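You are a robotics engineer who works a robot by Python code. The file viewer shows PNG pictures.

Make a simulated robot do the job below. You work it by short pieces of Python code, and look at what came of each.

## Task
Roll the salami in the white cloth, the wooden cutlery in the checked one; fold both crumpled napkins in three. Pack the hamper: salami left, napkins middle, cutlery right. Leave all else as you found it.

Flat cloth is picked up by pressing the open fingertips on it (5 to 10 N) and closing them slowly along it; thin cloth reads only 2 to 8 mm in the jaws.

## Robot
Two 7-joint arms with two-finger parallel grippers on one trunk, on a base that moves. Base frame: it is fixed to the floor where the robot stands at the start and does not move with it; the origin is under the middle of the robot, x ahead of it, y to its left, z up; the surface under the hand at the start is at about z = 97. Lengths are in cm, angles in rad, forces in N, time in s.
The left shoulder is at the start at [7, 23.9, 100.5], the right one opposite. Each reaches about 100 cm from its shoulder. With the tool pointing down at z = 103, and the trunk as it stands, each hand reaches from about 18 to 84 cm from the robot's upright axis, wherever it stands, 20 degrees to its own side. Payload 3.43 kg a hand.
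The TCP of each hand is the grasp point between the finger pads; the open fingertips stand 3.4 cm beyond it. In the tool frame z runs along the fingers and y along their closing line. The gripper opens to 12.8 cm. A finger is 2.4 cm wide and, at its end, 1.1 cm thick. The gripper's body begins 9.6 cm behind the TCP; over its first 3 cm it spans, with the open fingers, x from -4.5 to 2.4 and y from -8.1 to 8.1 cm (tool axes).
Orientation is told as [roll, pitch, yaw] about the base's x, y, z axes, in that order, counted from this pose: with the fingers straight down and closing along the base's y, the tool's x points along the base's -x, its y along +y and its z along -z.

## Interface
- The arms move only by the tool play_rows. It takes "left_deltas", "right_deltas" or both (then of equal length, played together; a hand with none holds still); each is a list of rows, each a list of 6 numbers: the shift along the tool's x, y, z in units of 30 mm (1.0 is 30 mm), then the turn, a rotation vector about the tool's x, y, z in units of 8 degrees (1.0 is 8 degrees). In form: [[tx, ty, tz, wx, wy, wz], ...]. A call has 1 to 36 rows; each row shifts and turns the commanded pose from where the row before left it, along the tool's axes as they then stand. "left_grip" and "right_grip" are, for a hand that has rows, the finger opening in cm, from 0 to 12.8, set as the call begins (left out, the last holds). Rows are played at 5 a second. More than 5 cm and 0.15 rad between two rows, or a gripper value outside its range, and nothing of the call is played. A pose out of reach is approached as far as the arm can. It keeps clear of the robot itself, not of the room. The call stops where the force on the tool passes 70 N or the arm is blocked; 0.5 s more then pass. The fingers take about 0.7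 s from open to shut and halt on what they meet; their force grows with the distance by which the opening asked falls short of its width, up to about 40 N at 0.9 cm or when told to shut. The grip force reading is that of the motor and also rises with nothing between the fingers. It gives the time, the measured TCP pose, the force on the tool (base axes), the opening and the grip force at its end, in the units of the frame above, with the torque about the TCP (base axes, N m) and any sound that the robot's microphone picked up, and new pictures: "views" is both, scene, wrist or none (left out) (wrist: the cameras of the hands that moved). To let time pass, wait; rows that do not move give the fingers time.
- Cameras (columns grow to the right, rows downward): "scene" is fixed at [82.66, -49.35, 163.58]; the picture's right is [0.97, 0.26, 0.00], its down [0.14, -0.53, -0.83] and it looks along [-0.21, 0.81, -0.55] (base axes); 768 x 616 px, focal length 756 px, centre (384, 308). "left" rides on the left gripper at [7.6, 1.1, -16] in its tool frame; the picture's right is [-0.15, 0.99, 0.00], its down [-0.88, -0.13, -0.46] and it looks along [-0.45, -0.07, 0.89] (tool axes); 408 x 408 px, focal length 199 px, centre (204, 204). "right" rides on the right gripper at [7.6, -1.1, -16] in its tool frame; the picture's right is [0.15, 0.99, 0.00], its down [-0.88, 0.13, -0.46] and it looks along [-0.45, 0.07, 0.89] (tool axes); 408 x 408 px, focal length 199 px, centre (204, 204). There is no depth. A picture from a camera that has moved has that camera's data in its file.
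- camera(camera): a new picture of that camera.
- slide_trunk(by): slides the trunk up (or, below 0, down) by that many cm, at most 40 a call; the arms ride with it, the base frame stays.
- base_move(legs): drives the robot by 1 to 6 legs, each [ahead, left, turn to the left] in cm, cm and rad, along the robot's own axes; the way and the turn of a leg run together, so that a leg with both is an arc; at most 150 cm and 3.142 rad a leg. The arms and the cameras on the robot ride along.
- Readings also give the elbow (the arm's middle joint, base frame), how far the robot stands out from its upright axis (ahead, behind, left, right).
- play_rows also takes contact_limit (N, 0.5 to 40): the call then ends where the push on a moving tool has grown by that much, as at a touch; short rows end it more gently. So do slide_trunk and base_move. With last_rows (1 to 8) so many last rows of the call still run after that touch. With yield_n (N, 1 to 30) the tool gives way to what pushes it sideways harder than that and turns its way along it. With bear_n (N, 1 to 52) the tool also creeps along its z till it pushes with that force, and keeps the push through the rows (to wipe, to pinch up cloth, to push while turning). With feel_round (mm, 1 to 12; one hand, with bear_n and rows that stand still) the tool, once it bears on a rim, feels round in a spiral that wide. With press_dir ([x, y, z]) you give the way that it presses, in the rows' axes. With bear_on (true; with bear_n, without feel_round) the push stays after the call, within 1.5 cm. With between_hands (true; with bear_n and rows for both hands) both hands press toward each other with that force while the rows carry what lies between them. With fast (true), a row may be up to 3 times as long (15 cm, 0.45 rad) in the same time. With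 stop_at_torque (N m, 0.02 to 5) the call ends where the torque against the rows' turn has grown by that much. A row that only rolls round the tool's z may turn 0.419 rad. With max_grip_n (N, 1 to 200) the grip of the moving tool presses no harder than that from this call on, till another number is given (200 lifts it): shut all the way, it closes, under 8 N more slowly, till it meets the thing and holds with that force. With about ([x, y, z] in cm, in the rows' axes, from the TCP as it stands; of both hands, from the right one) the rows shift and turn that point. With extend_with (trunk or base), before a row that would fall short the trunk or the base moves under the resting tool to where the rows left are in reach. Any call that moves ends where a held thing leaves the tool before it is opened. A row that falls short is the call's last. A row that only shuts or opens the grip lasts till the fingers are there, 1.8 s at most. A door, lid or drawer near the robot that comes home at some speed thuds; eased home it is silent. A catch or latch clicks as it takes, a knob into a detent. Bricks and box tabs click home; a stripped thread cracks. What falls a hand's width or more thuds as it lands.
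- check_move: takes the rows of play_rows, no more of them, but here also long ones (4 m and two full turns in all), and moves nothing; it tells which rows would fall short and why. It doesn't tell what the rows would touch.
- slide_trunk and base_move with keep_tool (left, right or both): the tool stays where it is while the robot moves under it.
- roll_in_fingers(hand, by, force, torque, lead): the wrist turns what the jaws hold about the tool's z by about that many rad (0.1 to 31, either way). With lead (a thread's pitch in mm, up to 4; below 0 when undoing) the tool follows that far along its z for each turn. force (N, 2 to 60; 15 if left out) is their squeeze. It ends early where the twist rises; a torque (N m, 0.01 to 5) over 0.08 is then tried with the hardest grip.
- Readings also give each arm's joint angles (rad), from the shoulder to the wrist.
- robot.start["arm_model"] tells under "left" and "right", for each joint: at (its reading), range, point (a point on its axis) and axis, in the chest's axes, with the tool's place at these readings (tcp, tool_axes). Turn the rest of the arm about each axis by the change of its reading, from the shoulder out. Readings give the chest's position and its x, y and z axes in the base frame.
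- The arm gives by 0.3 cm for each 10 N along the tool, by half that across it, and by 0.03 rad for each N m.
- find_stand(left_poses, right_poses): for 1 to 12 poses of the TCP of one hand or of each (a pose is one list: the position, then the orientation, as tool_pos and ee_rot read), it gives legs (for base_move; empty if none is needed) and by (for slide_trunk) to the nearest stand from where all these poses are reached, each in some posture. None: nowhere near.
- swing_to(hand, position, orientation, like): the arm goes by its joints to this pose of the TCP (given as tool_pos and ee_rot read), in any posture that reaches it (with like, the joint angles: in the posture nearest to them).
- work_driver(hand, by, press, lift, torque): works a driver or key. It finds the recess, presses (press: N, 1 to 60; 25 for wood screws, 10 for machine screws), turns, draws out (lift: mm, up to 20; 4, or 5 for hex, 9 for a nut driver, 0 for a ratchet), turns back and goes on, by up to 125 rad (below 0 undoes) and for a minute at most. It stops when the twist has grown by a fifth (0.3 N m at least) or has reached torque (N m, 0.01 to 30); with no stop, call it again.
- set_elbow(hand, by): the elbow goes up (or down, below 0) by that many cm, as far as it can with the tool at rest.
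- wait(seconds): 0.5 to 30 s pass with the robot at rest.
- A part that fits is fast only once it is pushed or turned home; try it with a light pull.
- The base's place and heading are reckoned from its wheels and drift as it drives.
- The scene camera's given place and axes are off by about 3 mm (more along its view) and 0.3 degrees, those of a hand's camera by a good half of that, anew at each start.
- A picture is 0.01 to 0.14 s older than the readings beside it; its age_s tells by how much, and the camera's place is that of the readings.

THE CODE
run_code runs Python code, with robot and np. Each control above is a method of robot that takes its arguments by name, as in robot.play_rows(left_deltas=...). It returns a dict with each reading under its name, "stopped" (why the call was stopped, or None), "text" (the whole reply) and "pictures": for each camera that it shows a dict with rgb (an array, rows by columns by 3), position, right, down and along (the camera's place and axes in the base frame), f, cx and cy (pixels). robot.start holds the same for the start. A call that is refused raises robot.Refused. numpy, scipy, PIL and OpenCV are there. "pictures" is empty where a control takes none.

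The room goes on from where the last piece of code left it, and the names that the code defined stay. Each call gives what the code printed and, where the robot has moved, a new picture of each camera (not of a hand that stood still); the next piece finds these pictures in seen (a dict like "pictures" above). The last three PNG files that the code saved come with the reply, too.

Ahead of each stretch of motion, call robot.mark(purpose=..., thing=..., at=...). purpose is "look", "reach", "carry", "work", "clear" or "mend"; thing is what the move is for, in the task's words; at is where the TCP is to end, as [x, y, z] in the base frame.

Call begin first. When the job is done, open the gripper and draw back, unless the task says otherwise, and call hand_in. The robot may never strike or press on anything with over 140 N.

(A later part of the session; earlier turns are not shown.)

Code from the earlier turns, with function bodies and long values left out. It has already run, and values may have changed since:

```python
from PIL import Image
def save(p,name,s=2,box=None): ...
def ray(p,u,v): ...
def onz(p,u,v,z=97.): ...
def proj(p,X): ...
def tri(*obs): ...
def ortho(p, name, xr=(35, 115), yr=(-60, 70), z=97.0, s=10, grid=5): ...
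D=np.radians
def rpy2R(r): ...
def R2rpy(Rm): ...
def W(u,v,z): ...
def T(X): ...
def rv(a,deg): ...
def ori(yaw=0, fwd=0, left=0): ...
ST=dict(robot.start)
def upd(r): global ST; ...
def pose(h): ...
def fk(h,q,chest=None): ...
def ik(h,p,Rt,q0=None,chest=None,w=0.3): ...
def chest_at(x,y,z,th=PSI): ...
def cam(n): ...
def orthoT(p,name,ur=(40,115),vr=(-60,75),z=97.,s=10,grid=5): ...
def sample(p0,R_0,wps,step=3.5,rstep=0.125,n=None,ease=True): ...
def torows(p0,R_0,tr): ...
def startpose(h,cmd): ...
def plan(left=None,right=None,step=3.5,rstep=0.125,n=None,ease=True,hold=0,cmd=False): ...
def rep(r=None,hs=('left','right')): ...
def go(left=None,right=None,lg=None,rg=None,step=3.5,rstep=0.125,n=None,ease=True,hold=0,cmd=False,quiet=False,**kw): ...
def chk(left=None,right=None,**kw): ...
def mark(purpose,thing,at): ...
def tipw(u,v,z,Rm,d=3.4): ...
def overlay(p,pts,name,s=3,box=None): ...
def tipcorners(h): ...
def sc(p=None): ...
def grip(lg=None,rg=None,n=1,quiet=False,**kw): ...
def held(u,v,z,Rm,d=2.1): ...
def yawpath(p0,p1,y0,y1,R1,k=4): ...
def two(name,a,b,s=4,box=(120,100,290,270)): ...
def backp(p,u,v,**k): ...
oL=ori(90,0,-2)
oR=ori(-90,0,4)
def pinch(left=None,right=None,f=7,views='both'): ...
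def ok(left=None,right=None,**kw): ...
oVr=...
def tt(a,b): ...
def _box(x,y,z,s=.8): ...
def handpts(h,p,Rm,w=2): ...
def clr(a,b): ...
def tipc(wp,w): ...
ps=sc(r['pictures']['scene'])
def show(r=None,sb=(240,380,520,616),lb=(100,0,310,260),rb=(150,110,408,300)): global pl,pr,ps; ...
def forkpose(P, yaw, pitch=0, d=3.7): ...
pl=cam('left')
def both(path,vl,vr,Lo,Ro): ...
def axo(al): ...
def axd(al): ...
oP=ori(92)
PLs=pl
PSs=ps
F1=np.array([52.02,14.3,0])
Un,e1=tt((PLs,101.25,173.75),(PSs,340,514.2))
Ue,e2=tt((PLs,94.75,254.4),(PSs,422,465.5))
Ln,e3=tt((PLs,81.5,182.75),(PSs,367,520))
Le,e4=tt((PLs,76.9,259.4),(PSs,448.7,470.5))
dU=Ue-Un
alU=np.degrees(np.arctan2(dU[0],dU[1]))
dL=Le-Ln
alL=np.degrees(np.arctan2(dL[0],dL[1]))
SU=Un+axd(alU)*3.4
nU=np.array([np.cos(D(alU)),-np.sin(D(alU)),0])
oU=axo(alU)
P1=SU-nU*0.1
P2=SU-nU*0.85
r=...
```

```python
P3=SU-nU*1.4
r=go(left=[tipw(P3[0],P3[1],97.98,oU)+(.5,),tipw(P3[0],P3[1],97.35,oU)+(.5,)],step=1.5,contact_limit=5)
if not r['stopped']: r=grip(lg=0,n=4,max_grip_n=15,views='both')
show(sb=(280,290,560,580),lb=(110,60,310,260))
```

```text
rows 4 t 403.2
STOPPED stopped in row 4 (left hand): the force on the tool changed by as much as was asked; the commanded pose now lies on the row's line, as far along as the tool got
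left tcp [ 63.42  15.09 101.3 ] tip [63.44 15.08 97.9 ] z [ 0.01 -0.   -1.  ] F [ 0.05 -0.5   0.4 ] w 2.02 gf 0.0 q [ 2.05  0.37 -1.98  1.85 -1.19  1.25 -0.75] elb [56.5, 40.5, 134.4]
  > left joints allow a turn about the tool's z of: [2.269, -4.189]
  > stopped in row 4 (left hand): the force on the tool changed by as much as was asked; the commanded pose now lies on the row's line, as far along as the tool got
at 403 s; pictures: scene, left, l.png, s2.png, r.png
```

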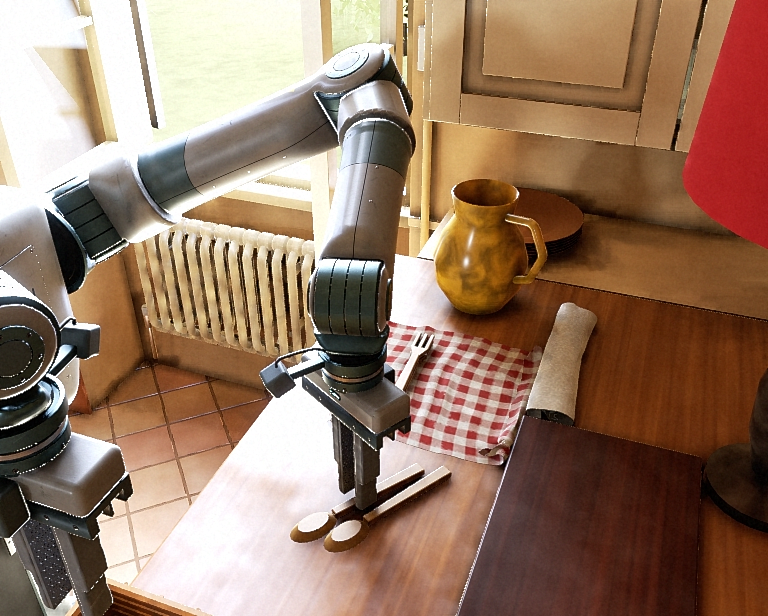

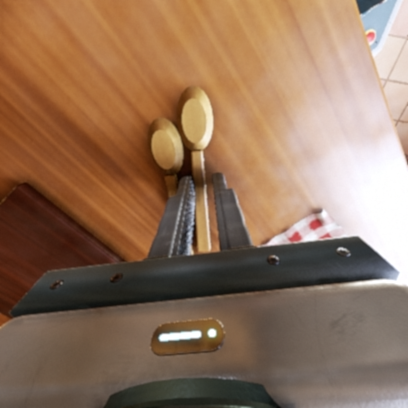

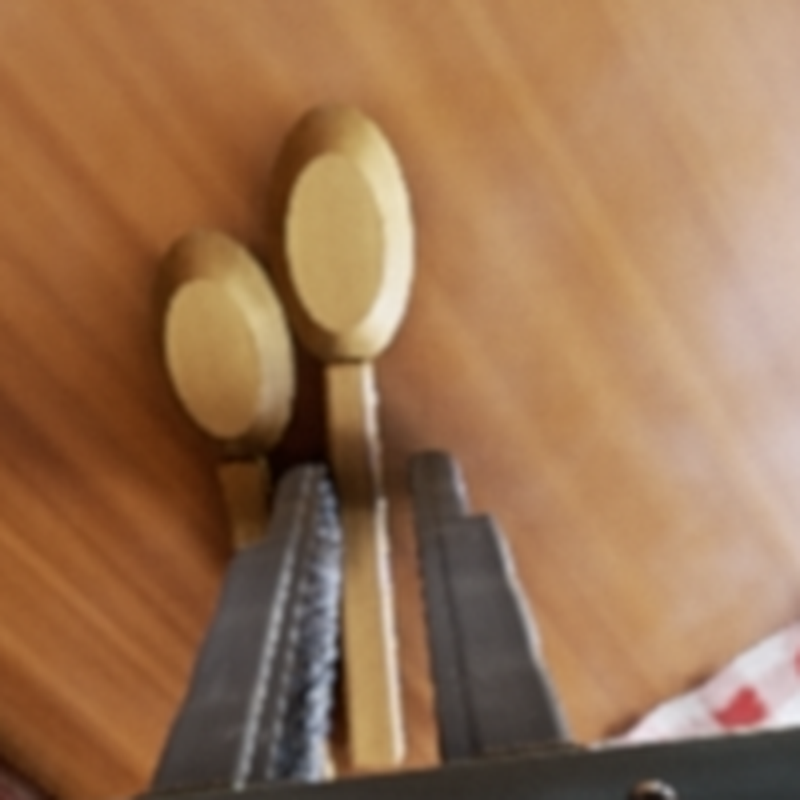

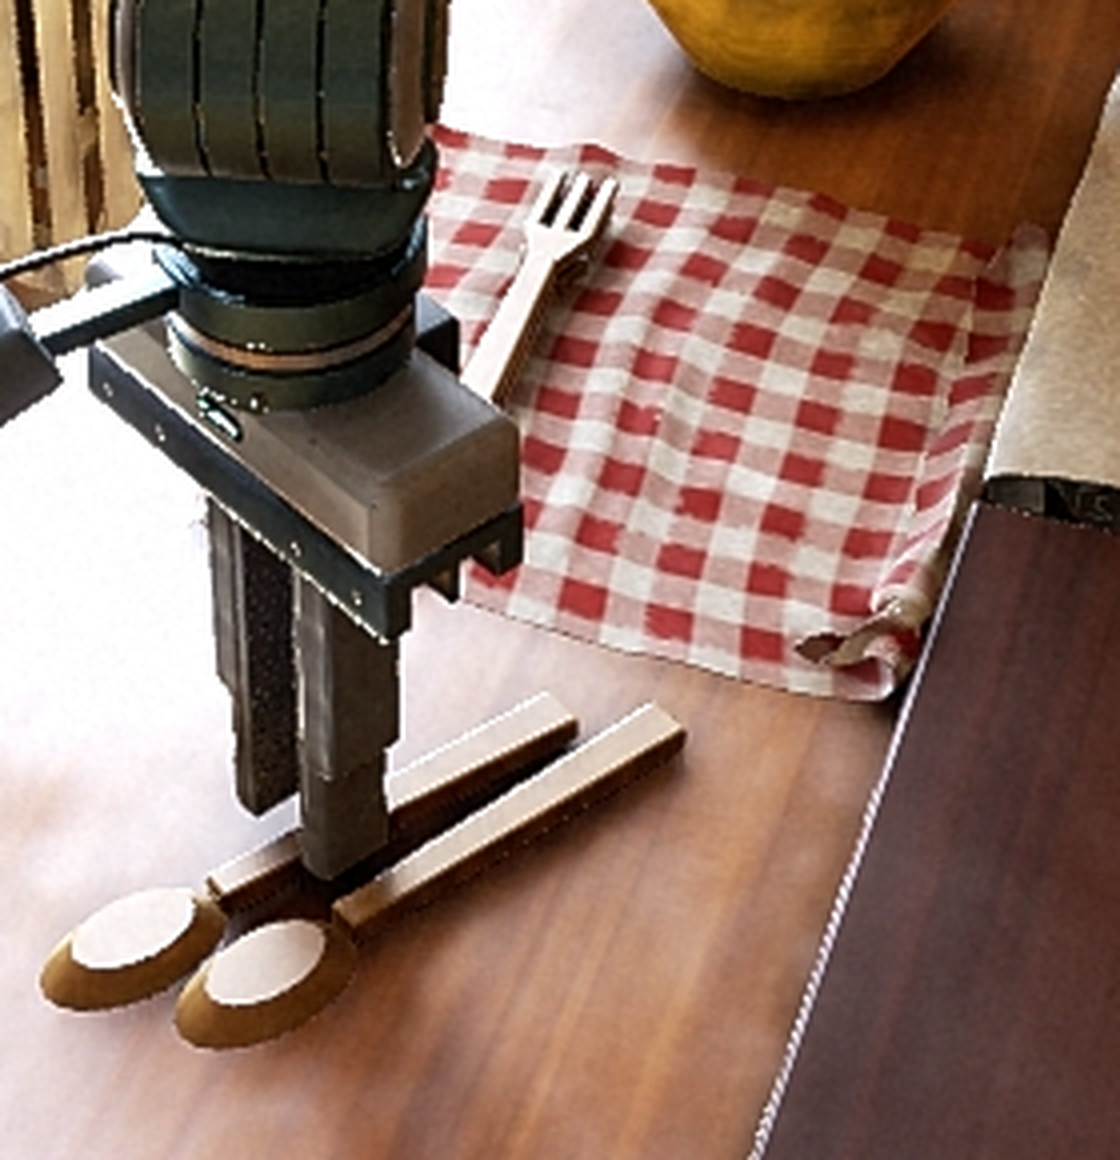

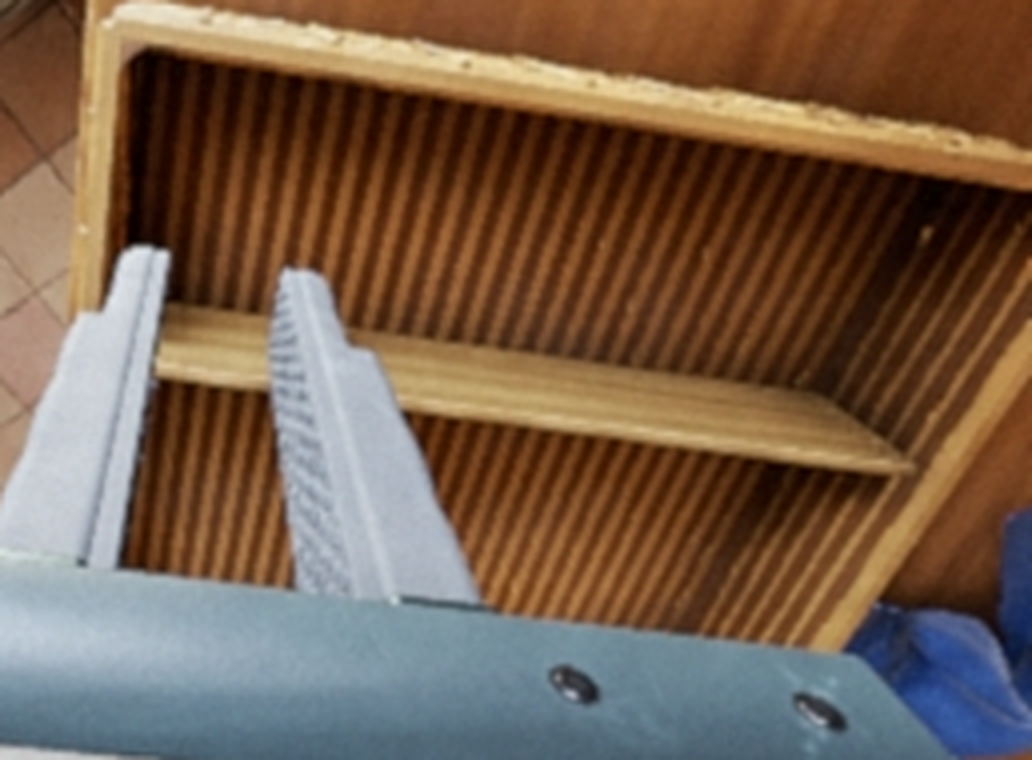

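```python
P4=SU-nU*0.92;oU=axo(33.5)
r=go(left=[tipw(P4[0],P4[1],98.0,oU)+(.5,),tipw(P4[0],P4[1],97.3,oU)+(.5,)],step=1.5,contact_limit=5)
if not r['stopped']: r=grip(lg=0,n=4,max_grip_n=15,views='both')
show(sb=(280,290,560,580),lb=(110,60,310,260))
print(backp(pl,195,86,z_=97.2))
```

```text
rows 4 t 404.4
left tcp [ 63.84  14.89 100.71] tip [63.83 14.89 97.31] z [-0. -0. -1.] F [-0.66 -0.47 -0.2 ] w 2.02 gf 0.0 q [ 2.03  0.36 -1.97  1.83 -1.2   1.26 -0.83] elb [57.0, 40.3, 133.6]
  > left joints allow a turn about the tool's z of: [2.269, -4.189]
left tcp [ 63.88  14.86 100.7 ] tip [63.85 14.86 97.3 ] z [-0.01  0.   -1.  ] F [ 0.57 -0.65  0.4 ] w 1.19 gf 13.1 q [ 2.03  0.36 -1.97  1.83 -1.2   1.26 -0.83] elb [57.0, 40.2, 133.6]
  > left_mean force: [0.08, -0.69, 0.46]
  > right_mean force: [-0.28, 0.41, 0.91]
  > left joints allow a turn about the tool's z of: [2.269, -4.189]
[58.43  7.78 97.2 ]
at 406 s; pictures: scene, left, l.png, s2.png, r.png
```

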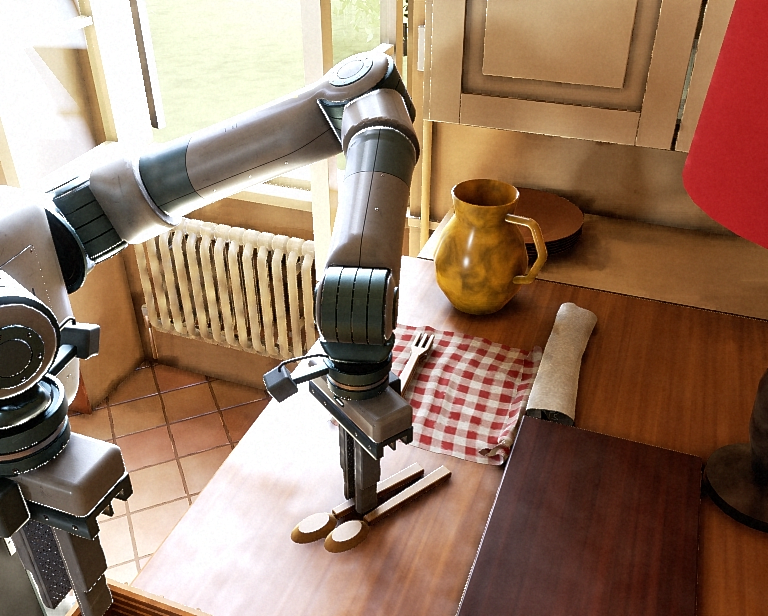

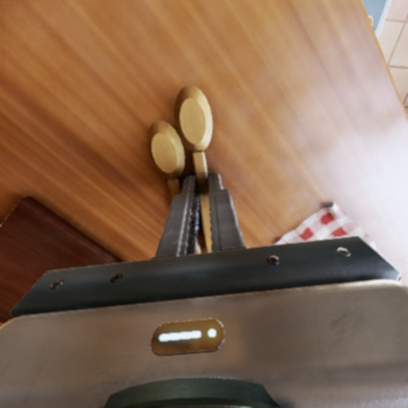

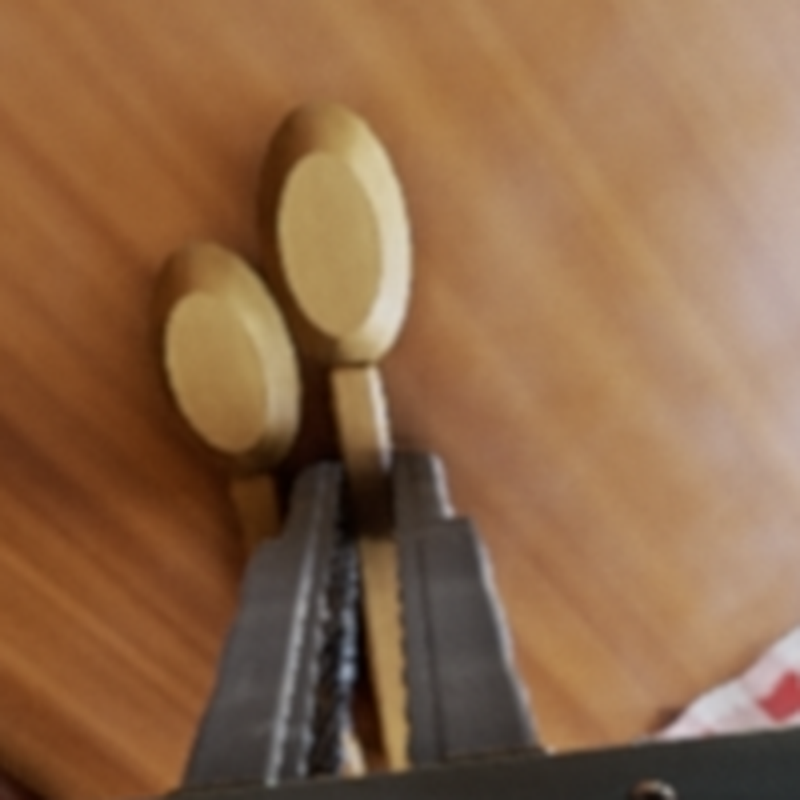

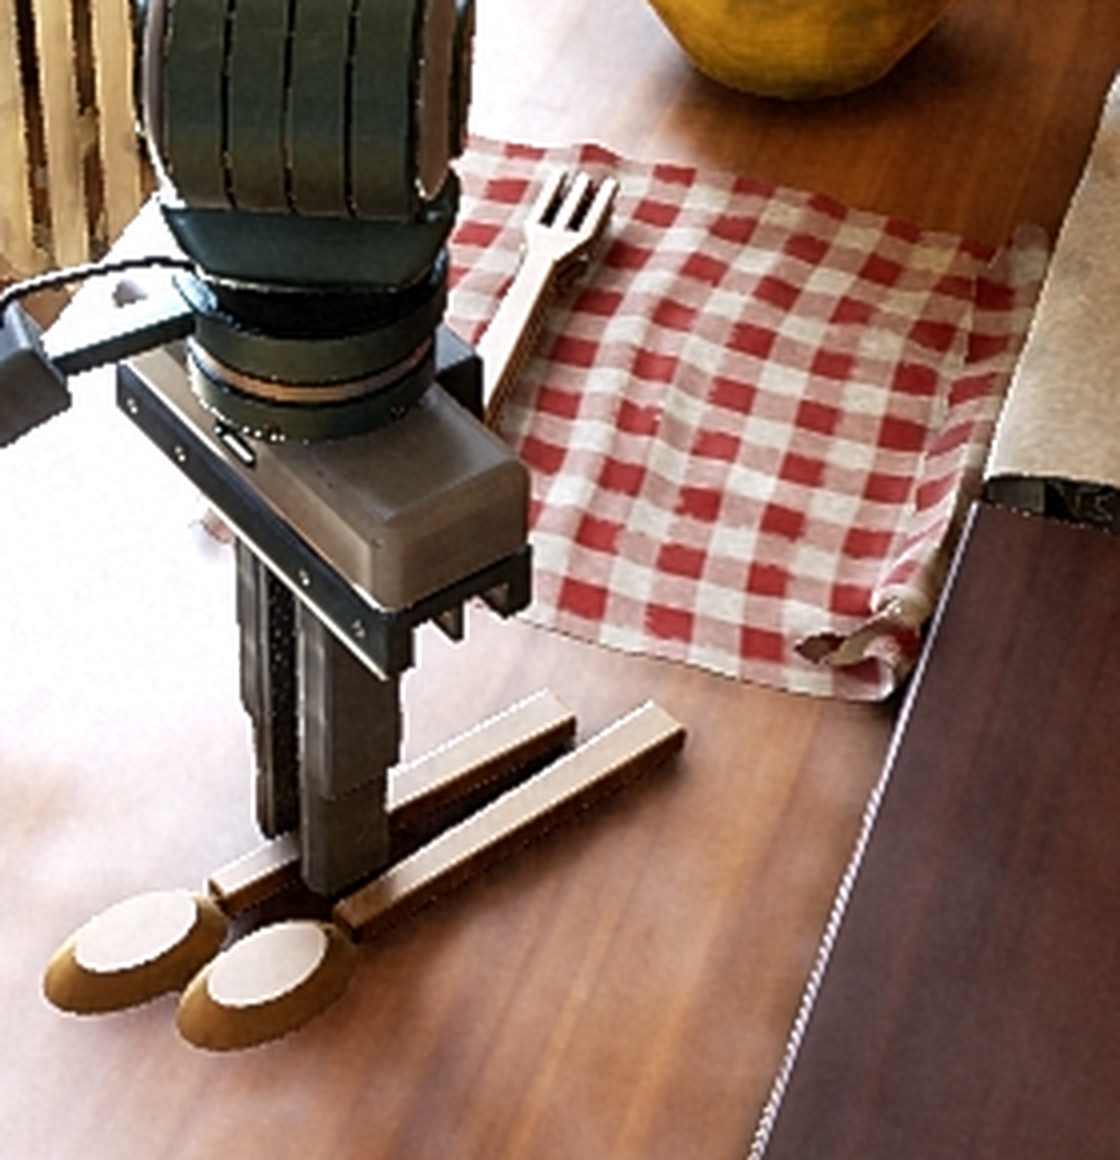

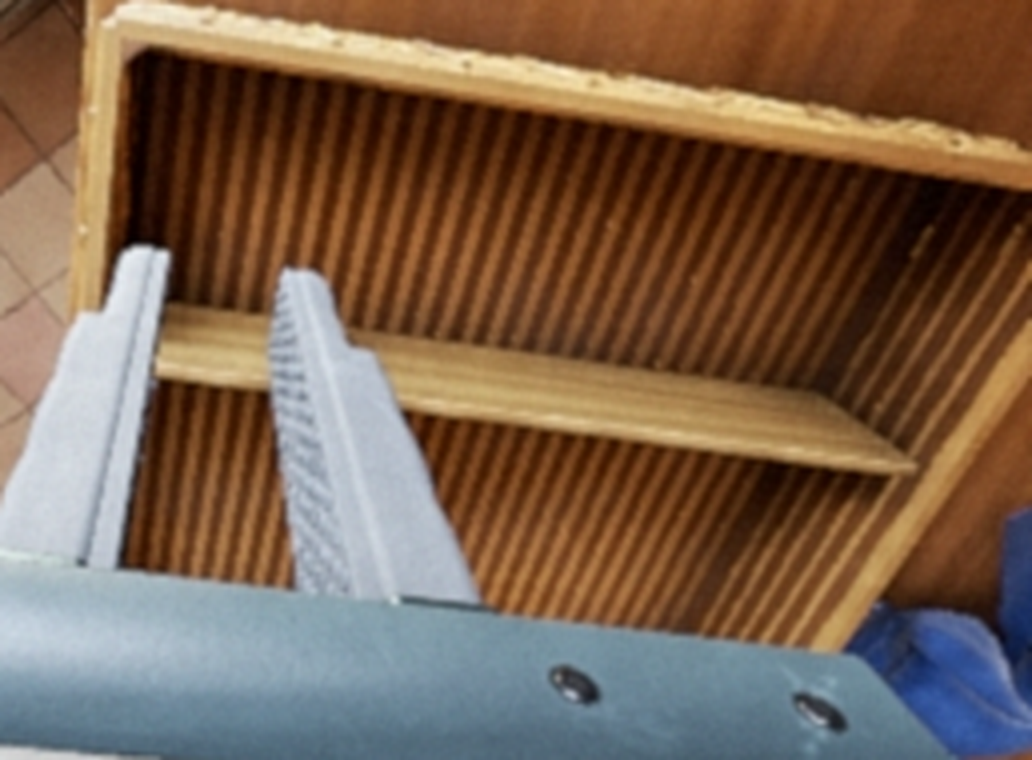

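```python
Ln=backp(pl,173.5,179.7,z_=97.85);Le=backp(ps,447.5,468.7,z_=97.75)
dL=Le-Ln;alL=np.degrees(np.arctan2(dL[0],dL[1]));SL=Ln+axd(alL)*3.3;print(Ln,Le,alL,SL)
mark('carry','wooden spoon',tipw(64.5,39,97.55,oP)[0])
r=go(left=[tipw(63.8,15.5,101,oU),tipw(64.5,34,102.5,ori(87)),tipw(64.5,39,100.3,oP)],quiet=True)
r=go(left=[tipw(64.5,39,97.55,oP)],step=1.2,contact_limit=5)
show(sb=(330,290,480,450),lb=(130,60,280,260))
```

```text
[65.55 12.27 97.85] [72.09 22.82 97.75] 31.78706851419785 [67.29 15.08 97.85]
rows 4 t 411.0
left tcp [ 64.52  38.94 100.93] tip [64.5  38.92 97.53] z [-0. -0. -1.] F [0.3  0.03 0.  ] w 1.19 gf 12.9 q [ 2.15  0.84 -2.16  1.91 -1.25  1.32 -0.62] elb [47.9, 58.8, 131.9]
  > left joints allow a turn about the tool's z of: [2.443, -3.665]
at 411 s; pictures: scene, left, l.png, s2.png, r.png
```

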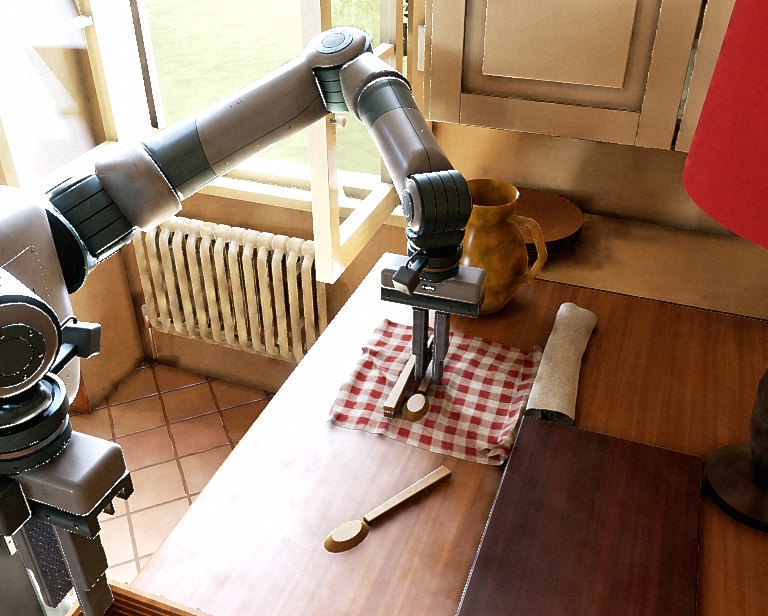

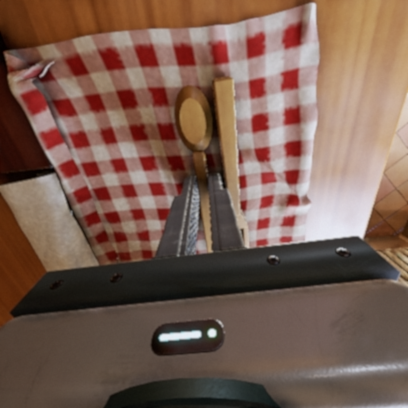

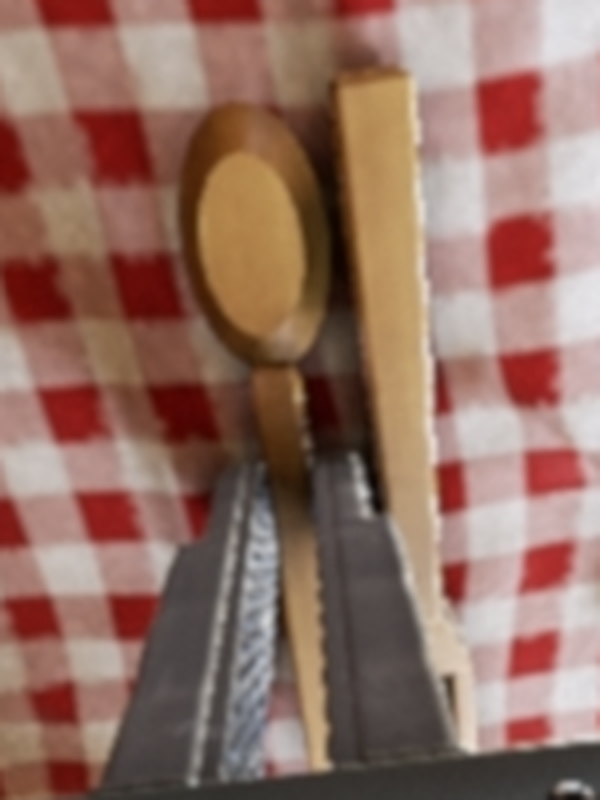

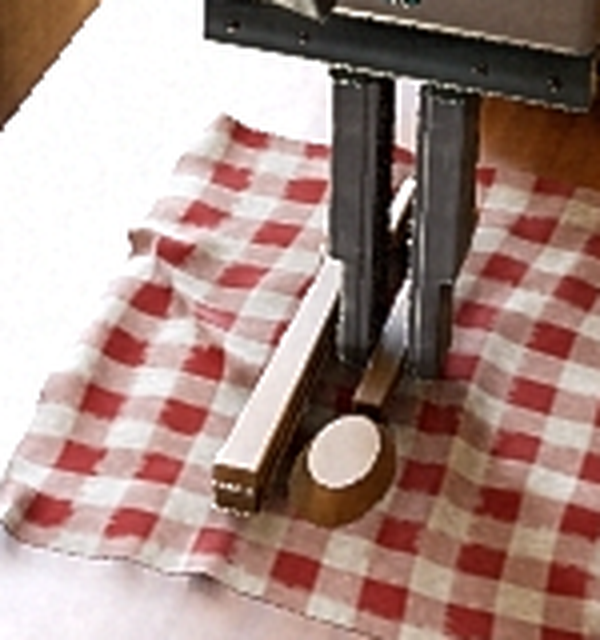

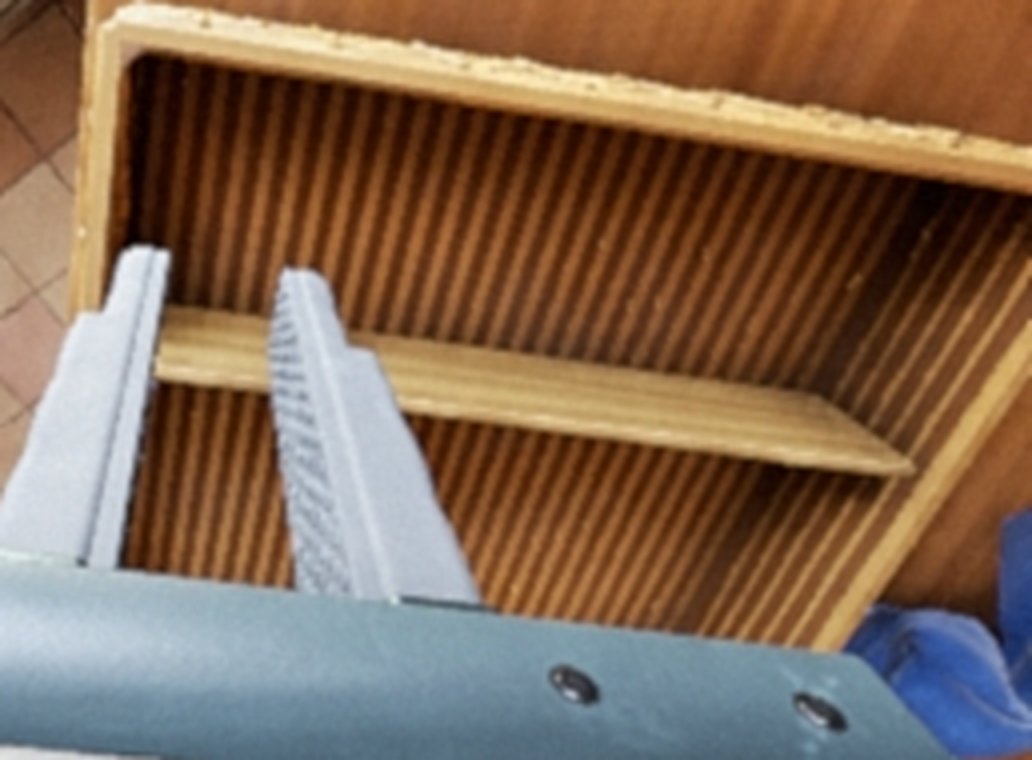

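```python
r=grip(lg=1.75,n=2,quiet=True)
oLs=axo(alL)
mark('mend','second wooden spoon',tipw(SL[0],SL[1],97.3,oLs)[0])
r=go(left=[tipw(64.5,39,100.2,oP)],step=2,quiet=True)
r=go(left=[tipw(65,33,102,ori(85)),tipw(SL[0],SL[1]+.3,101,oLs),tipw(SL[0],SL[1],97.3,oLs)+(1.5,)],lg=3.0)
show(sb=(280,290,560,580),lb=(110,60,310,260))
```

```text
rows 11 t 415.5
left tcp [ 67.38  14.98 100.6 ] tip [67.39 14.99 97.2 ] z [ 0.  0. -1.] F [ 0.36 -0.57  0.3 ] w 2.99 gf 0.0 q [ 2.    0.35 -1.97  1.72 -1.2   1.29 -0.88] elb [57.6, 39.4, 132.7]
  > left joints allow a turn about the tool's z of: [2.094, -4.189]
at 416 s; pictures: scene, left, l.png, s2.png, r.png
```

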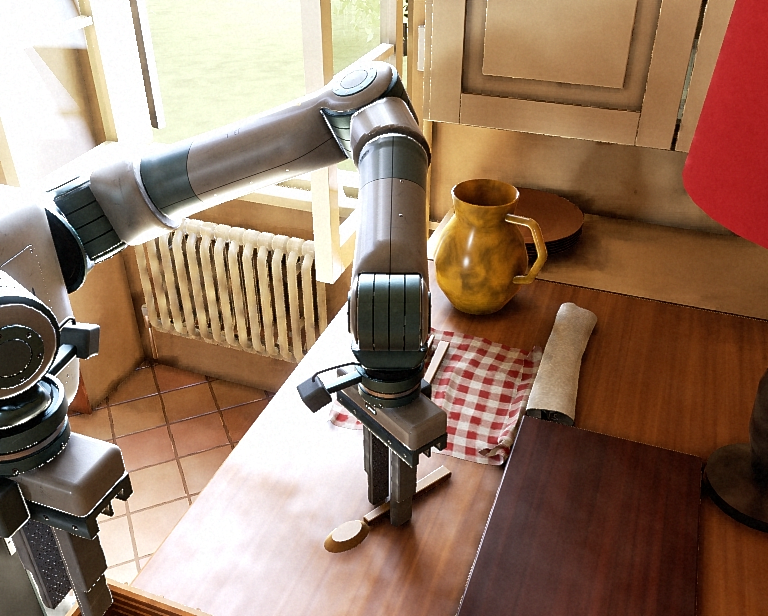

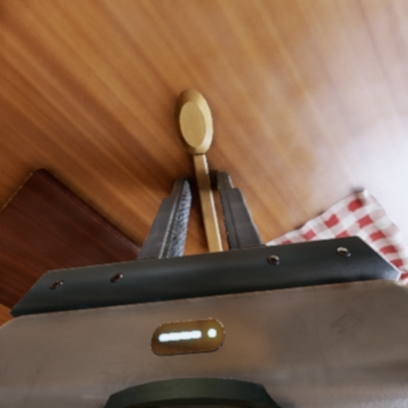

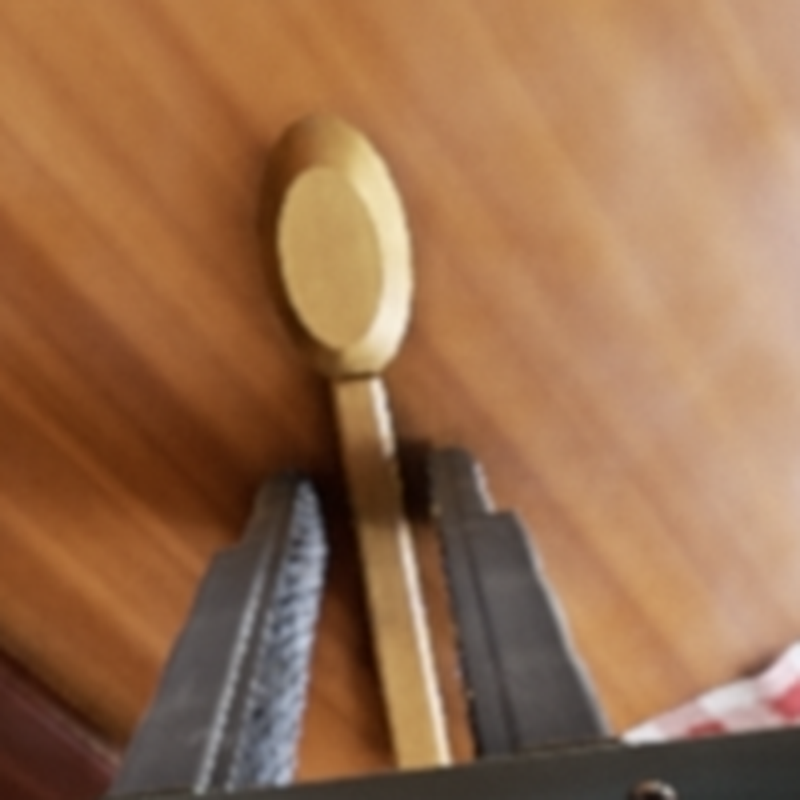

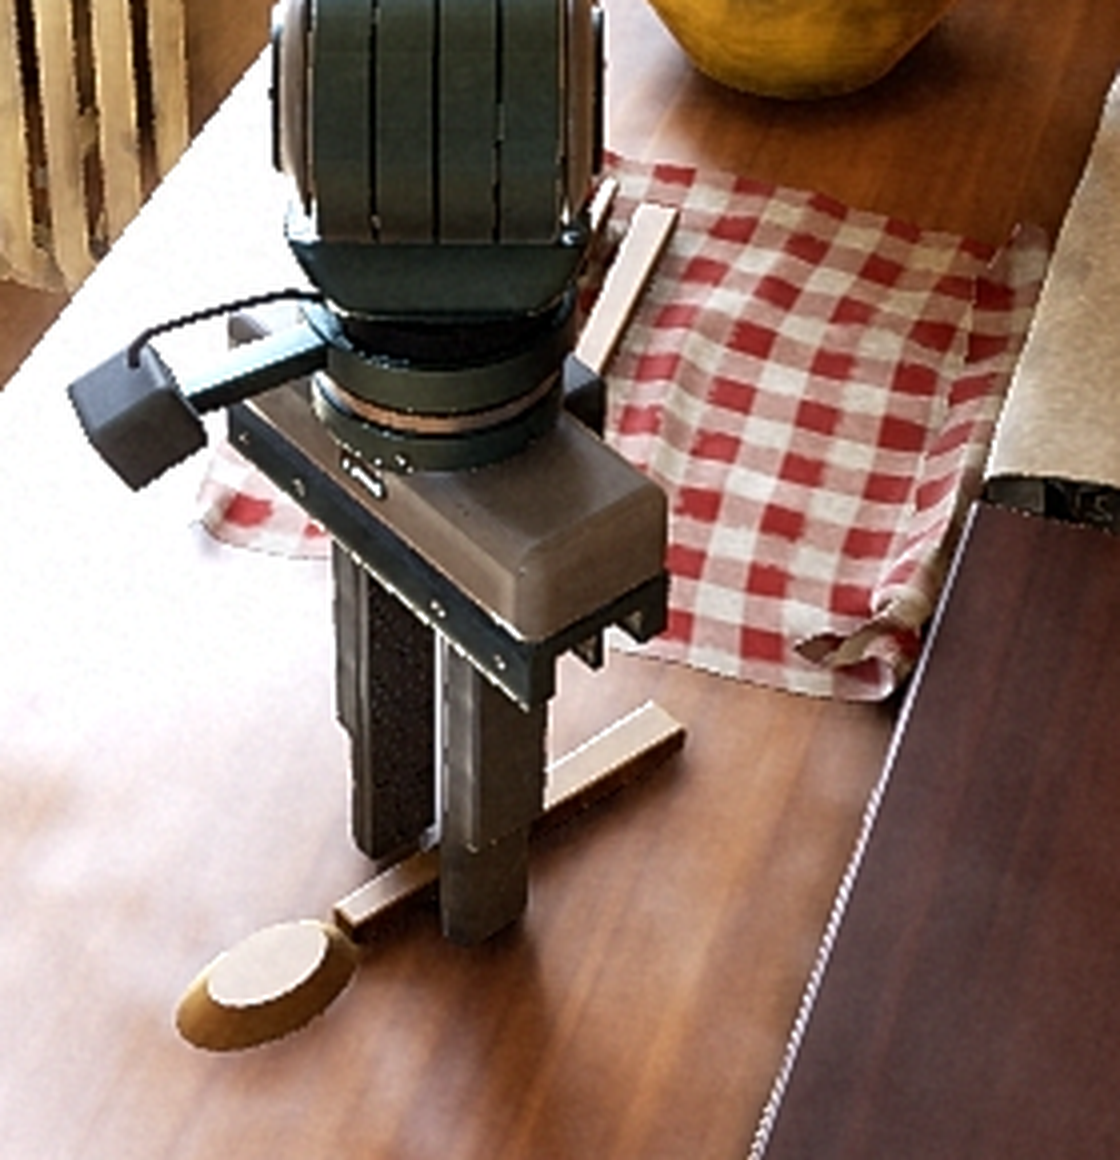

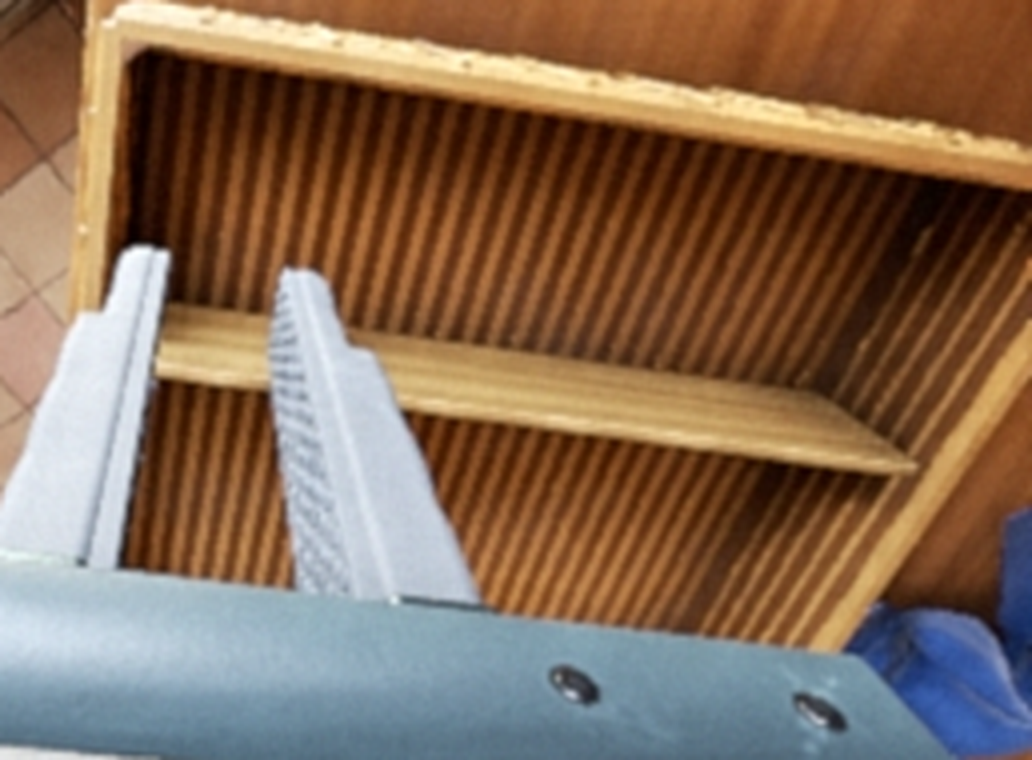

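```python
r=grip(lg=0,n=4,max_grip_n=15)
mark('carry','second wooden spoon',tipw(64.5,38.8,98.3,oP)[0])
if ST['left_gripper_width']>.8:
    r=go(left=[tipw(67.2,15.6,101,oLs),tipw(64.8,34,103,ori(87)),tipw(64.5,38.8,100.5,oP)],quiet=True)
    r=go(left=[tipw(64.5,38.8,98.3,oP)],step=1.2,contact_limit=4)
show(sb=(330,290,480,450),lb=(130,60,280,260))
orthoT(pl,'r.png',(46,82),(20,56),97.4,26,2)
```

```text
left tcp [ 67.41  14.97 100.62] tip [67.42 15.01 97.22] z [ 0.    0.01 -1.  ] F [ 0.48 -0.76  0.4 ] w 1.18 gf 14.9 q [ 2.    0.34 -1.97  1.72 -1.2   1.3  -0.88] elb [57.6, 39.2, 132.6]
  > left_mean force: [0.3, -0.62, 0.43]
  > right_mean force: [-0.6, 0.57, 0.83]
  > left joints allow a turn about the tool's z of: [2.094, -4.189]
rows 4 t 421.8
left tcp [ 64.51  38.8  101.64] tip [64.53 38.8  98.24] z [ 0.  0. -1.] F [-0.46 -0.45 -0.1 ] w 1.18 gf 15.2 q [ 2.16  0.84 -2.15  1.92 -1.25  1.34 -0.6 ] elb [47.8, 58.9, 132.1]
  > left joints allow a turn about the tool's z of: [2.443, -3.665]
at 422 s; pictures: scene, left, l.png, s2.png, r.png
```

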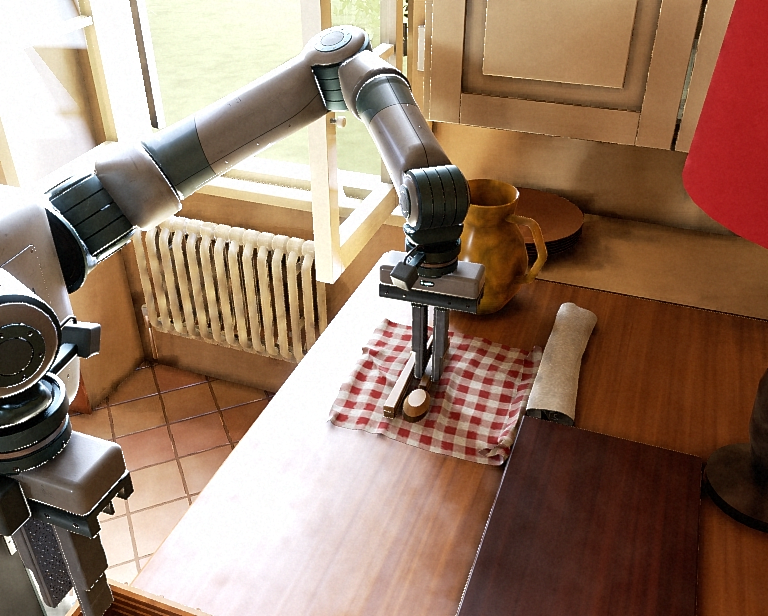

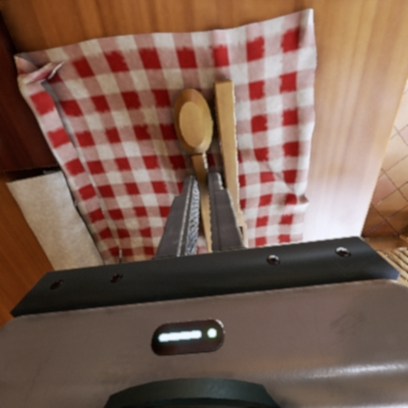

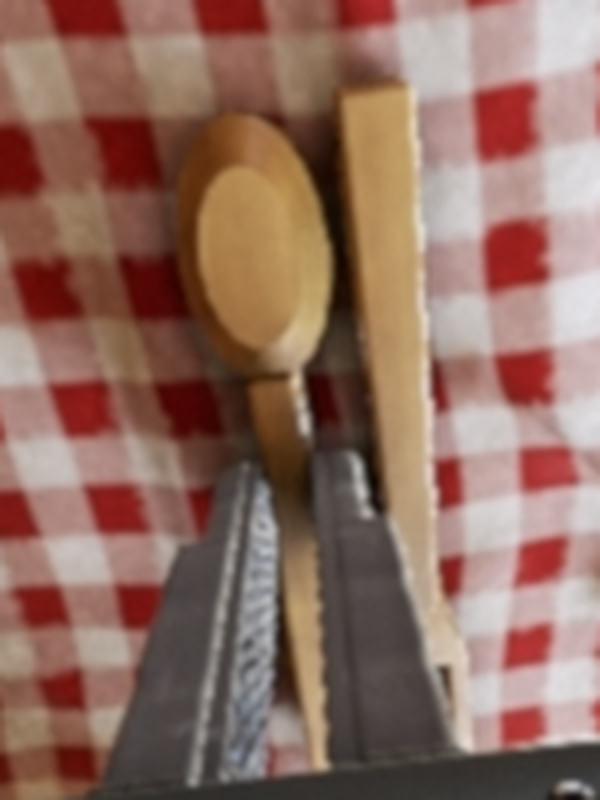

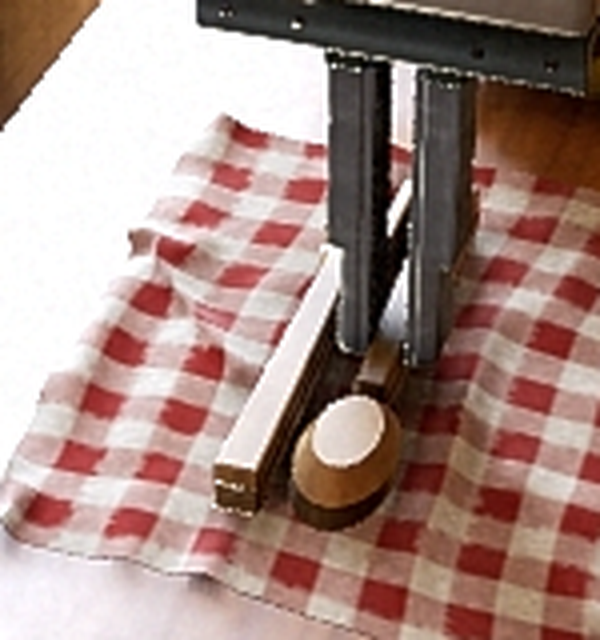

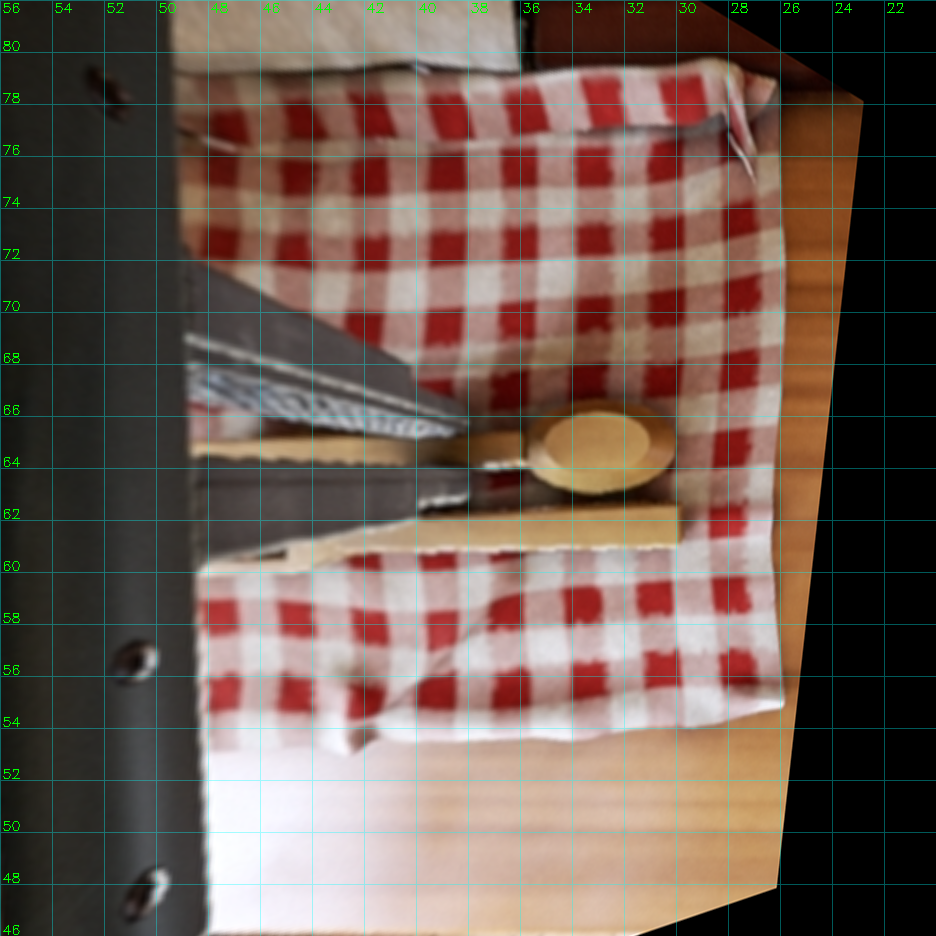

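```python
r=grip(lg=1.75,n=2,quiet=True)
r=go(left=[tipw(64.5,38.8,101,oP)],step=2,quiet=True)
mark('reach','near corners of the checked cloth',tipw(54.2,49.6,97.2,oL)[0])
L=[tipw(61,45,103,oP),tipw(55,49.6,102.5,oL),tipw(54.2,49.6,99.6,oL)]
Rr=[tipw(53,8,108,oVr),tipw(55.3,25,103,oR),tipw(55.5,27.3,99.6,oR)]
def clrpath(L,Rr,**k):
    o_,hs=plan(L,Rr,**k);N=len(o_['left_deltas'])
    sl=sample(*pose('left'),L,k.get('step',3.5),n=N);sr=sample(*pose('right'),Rr,k.get('step',3.5),n=N)
    return np.round([clr(a_,b_) for a_,b_ in zip(sl,sr)],1)
print(clrpath(L,Rr))
if ok(L,Rr): r=go(left=L,right=Rr,lg=2.7,rg=2.7)
pl=cam('left');pr=cam('right');ps=sc(cam('scene'))
def ov2(Lw,Rw,w,name='w.png',s=5,box=(120,90,290,260)):
    overlay(pl,tipc(Lw,w),'a.png',s,box);overlay(pr,tipc(Rw,w),'b.png',s,box)
    im=np.hstack([np.array(Image.open(f)) for f in('a.png','b.png')]);import os;os.remove('a.png');os.remove('b.png');Image.fromarray(im).save(name)
ov2(tipw(54.2,49.6,97.3,oL),tipw(55.5,27.3,97.3,oR),2.7)
```

```text
[31.8 29.6 27.4 25.1 22.8 20.4 18.3 16.3 14.2 12.1  9.8  7.3  5.2  3.8  3.2]
rows 15 t 428.0
left tcp [ 54.26  49.72 103.06] tip [54.26 49.59 99.66] z [ 0.   -0.04 -1.  ] F [ 0.44 -0.36 -0.2 ] w 2.66 gf 0.0 q [ 2.29  1.24 -2.12  2.13 -1.3   1.54 -0.74] elb [35.8, 69.8, 126.1]
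right tcp [ 55.44  27.17 103.04] tip [55.45 27.41 99.65] z [ 0.    0.07 -1.  ] F [-0.64  0.34  1.  ] w 2.8 gf 0.1 q [ 2.19 -0.14 -1.98  1.65 -0.92  1.04 -0.08] elb [49.3, -10.6, 139.9]
  > left joints allow a turn about the tool's z of: [2.269, -3.665]
  > right joints allow a turn about the tool's z of: [1.396, -3.142]
at 428 s; pictures: scene, right, left, w.png
```

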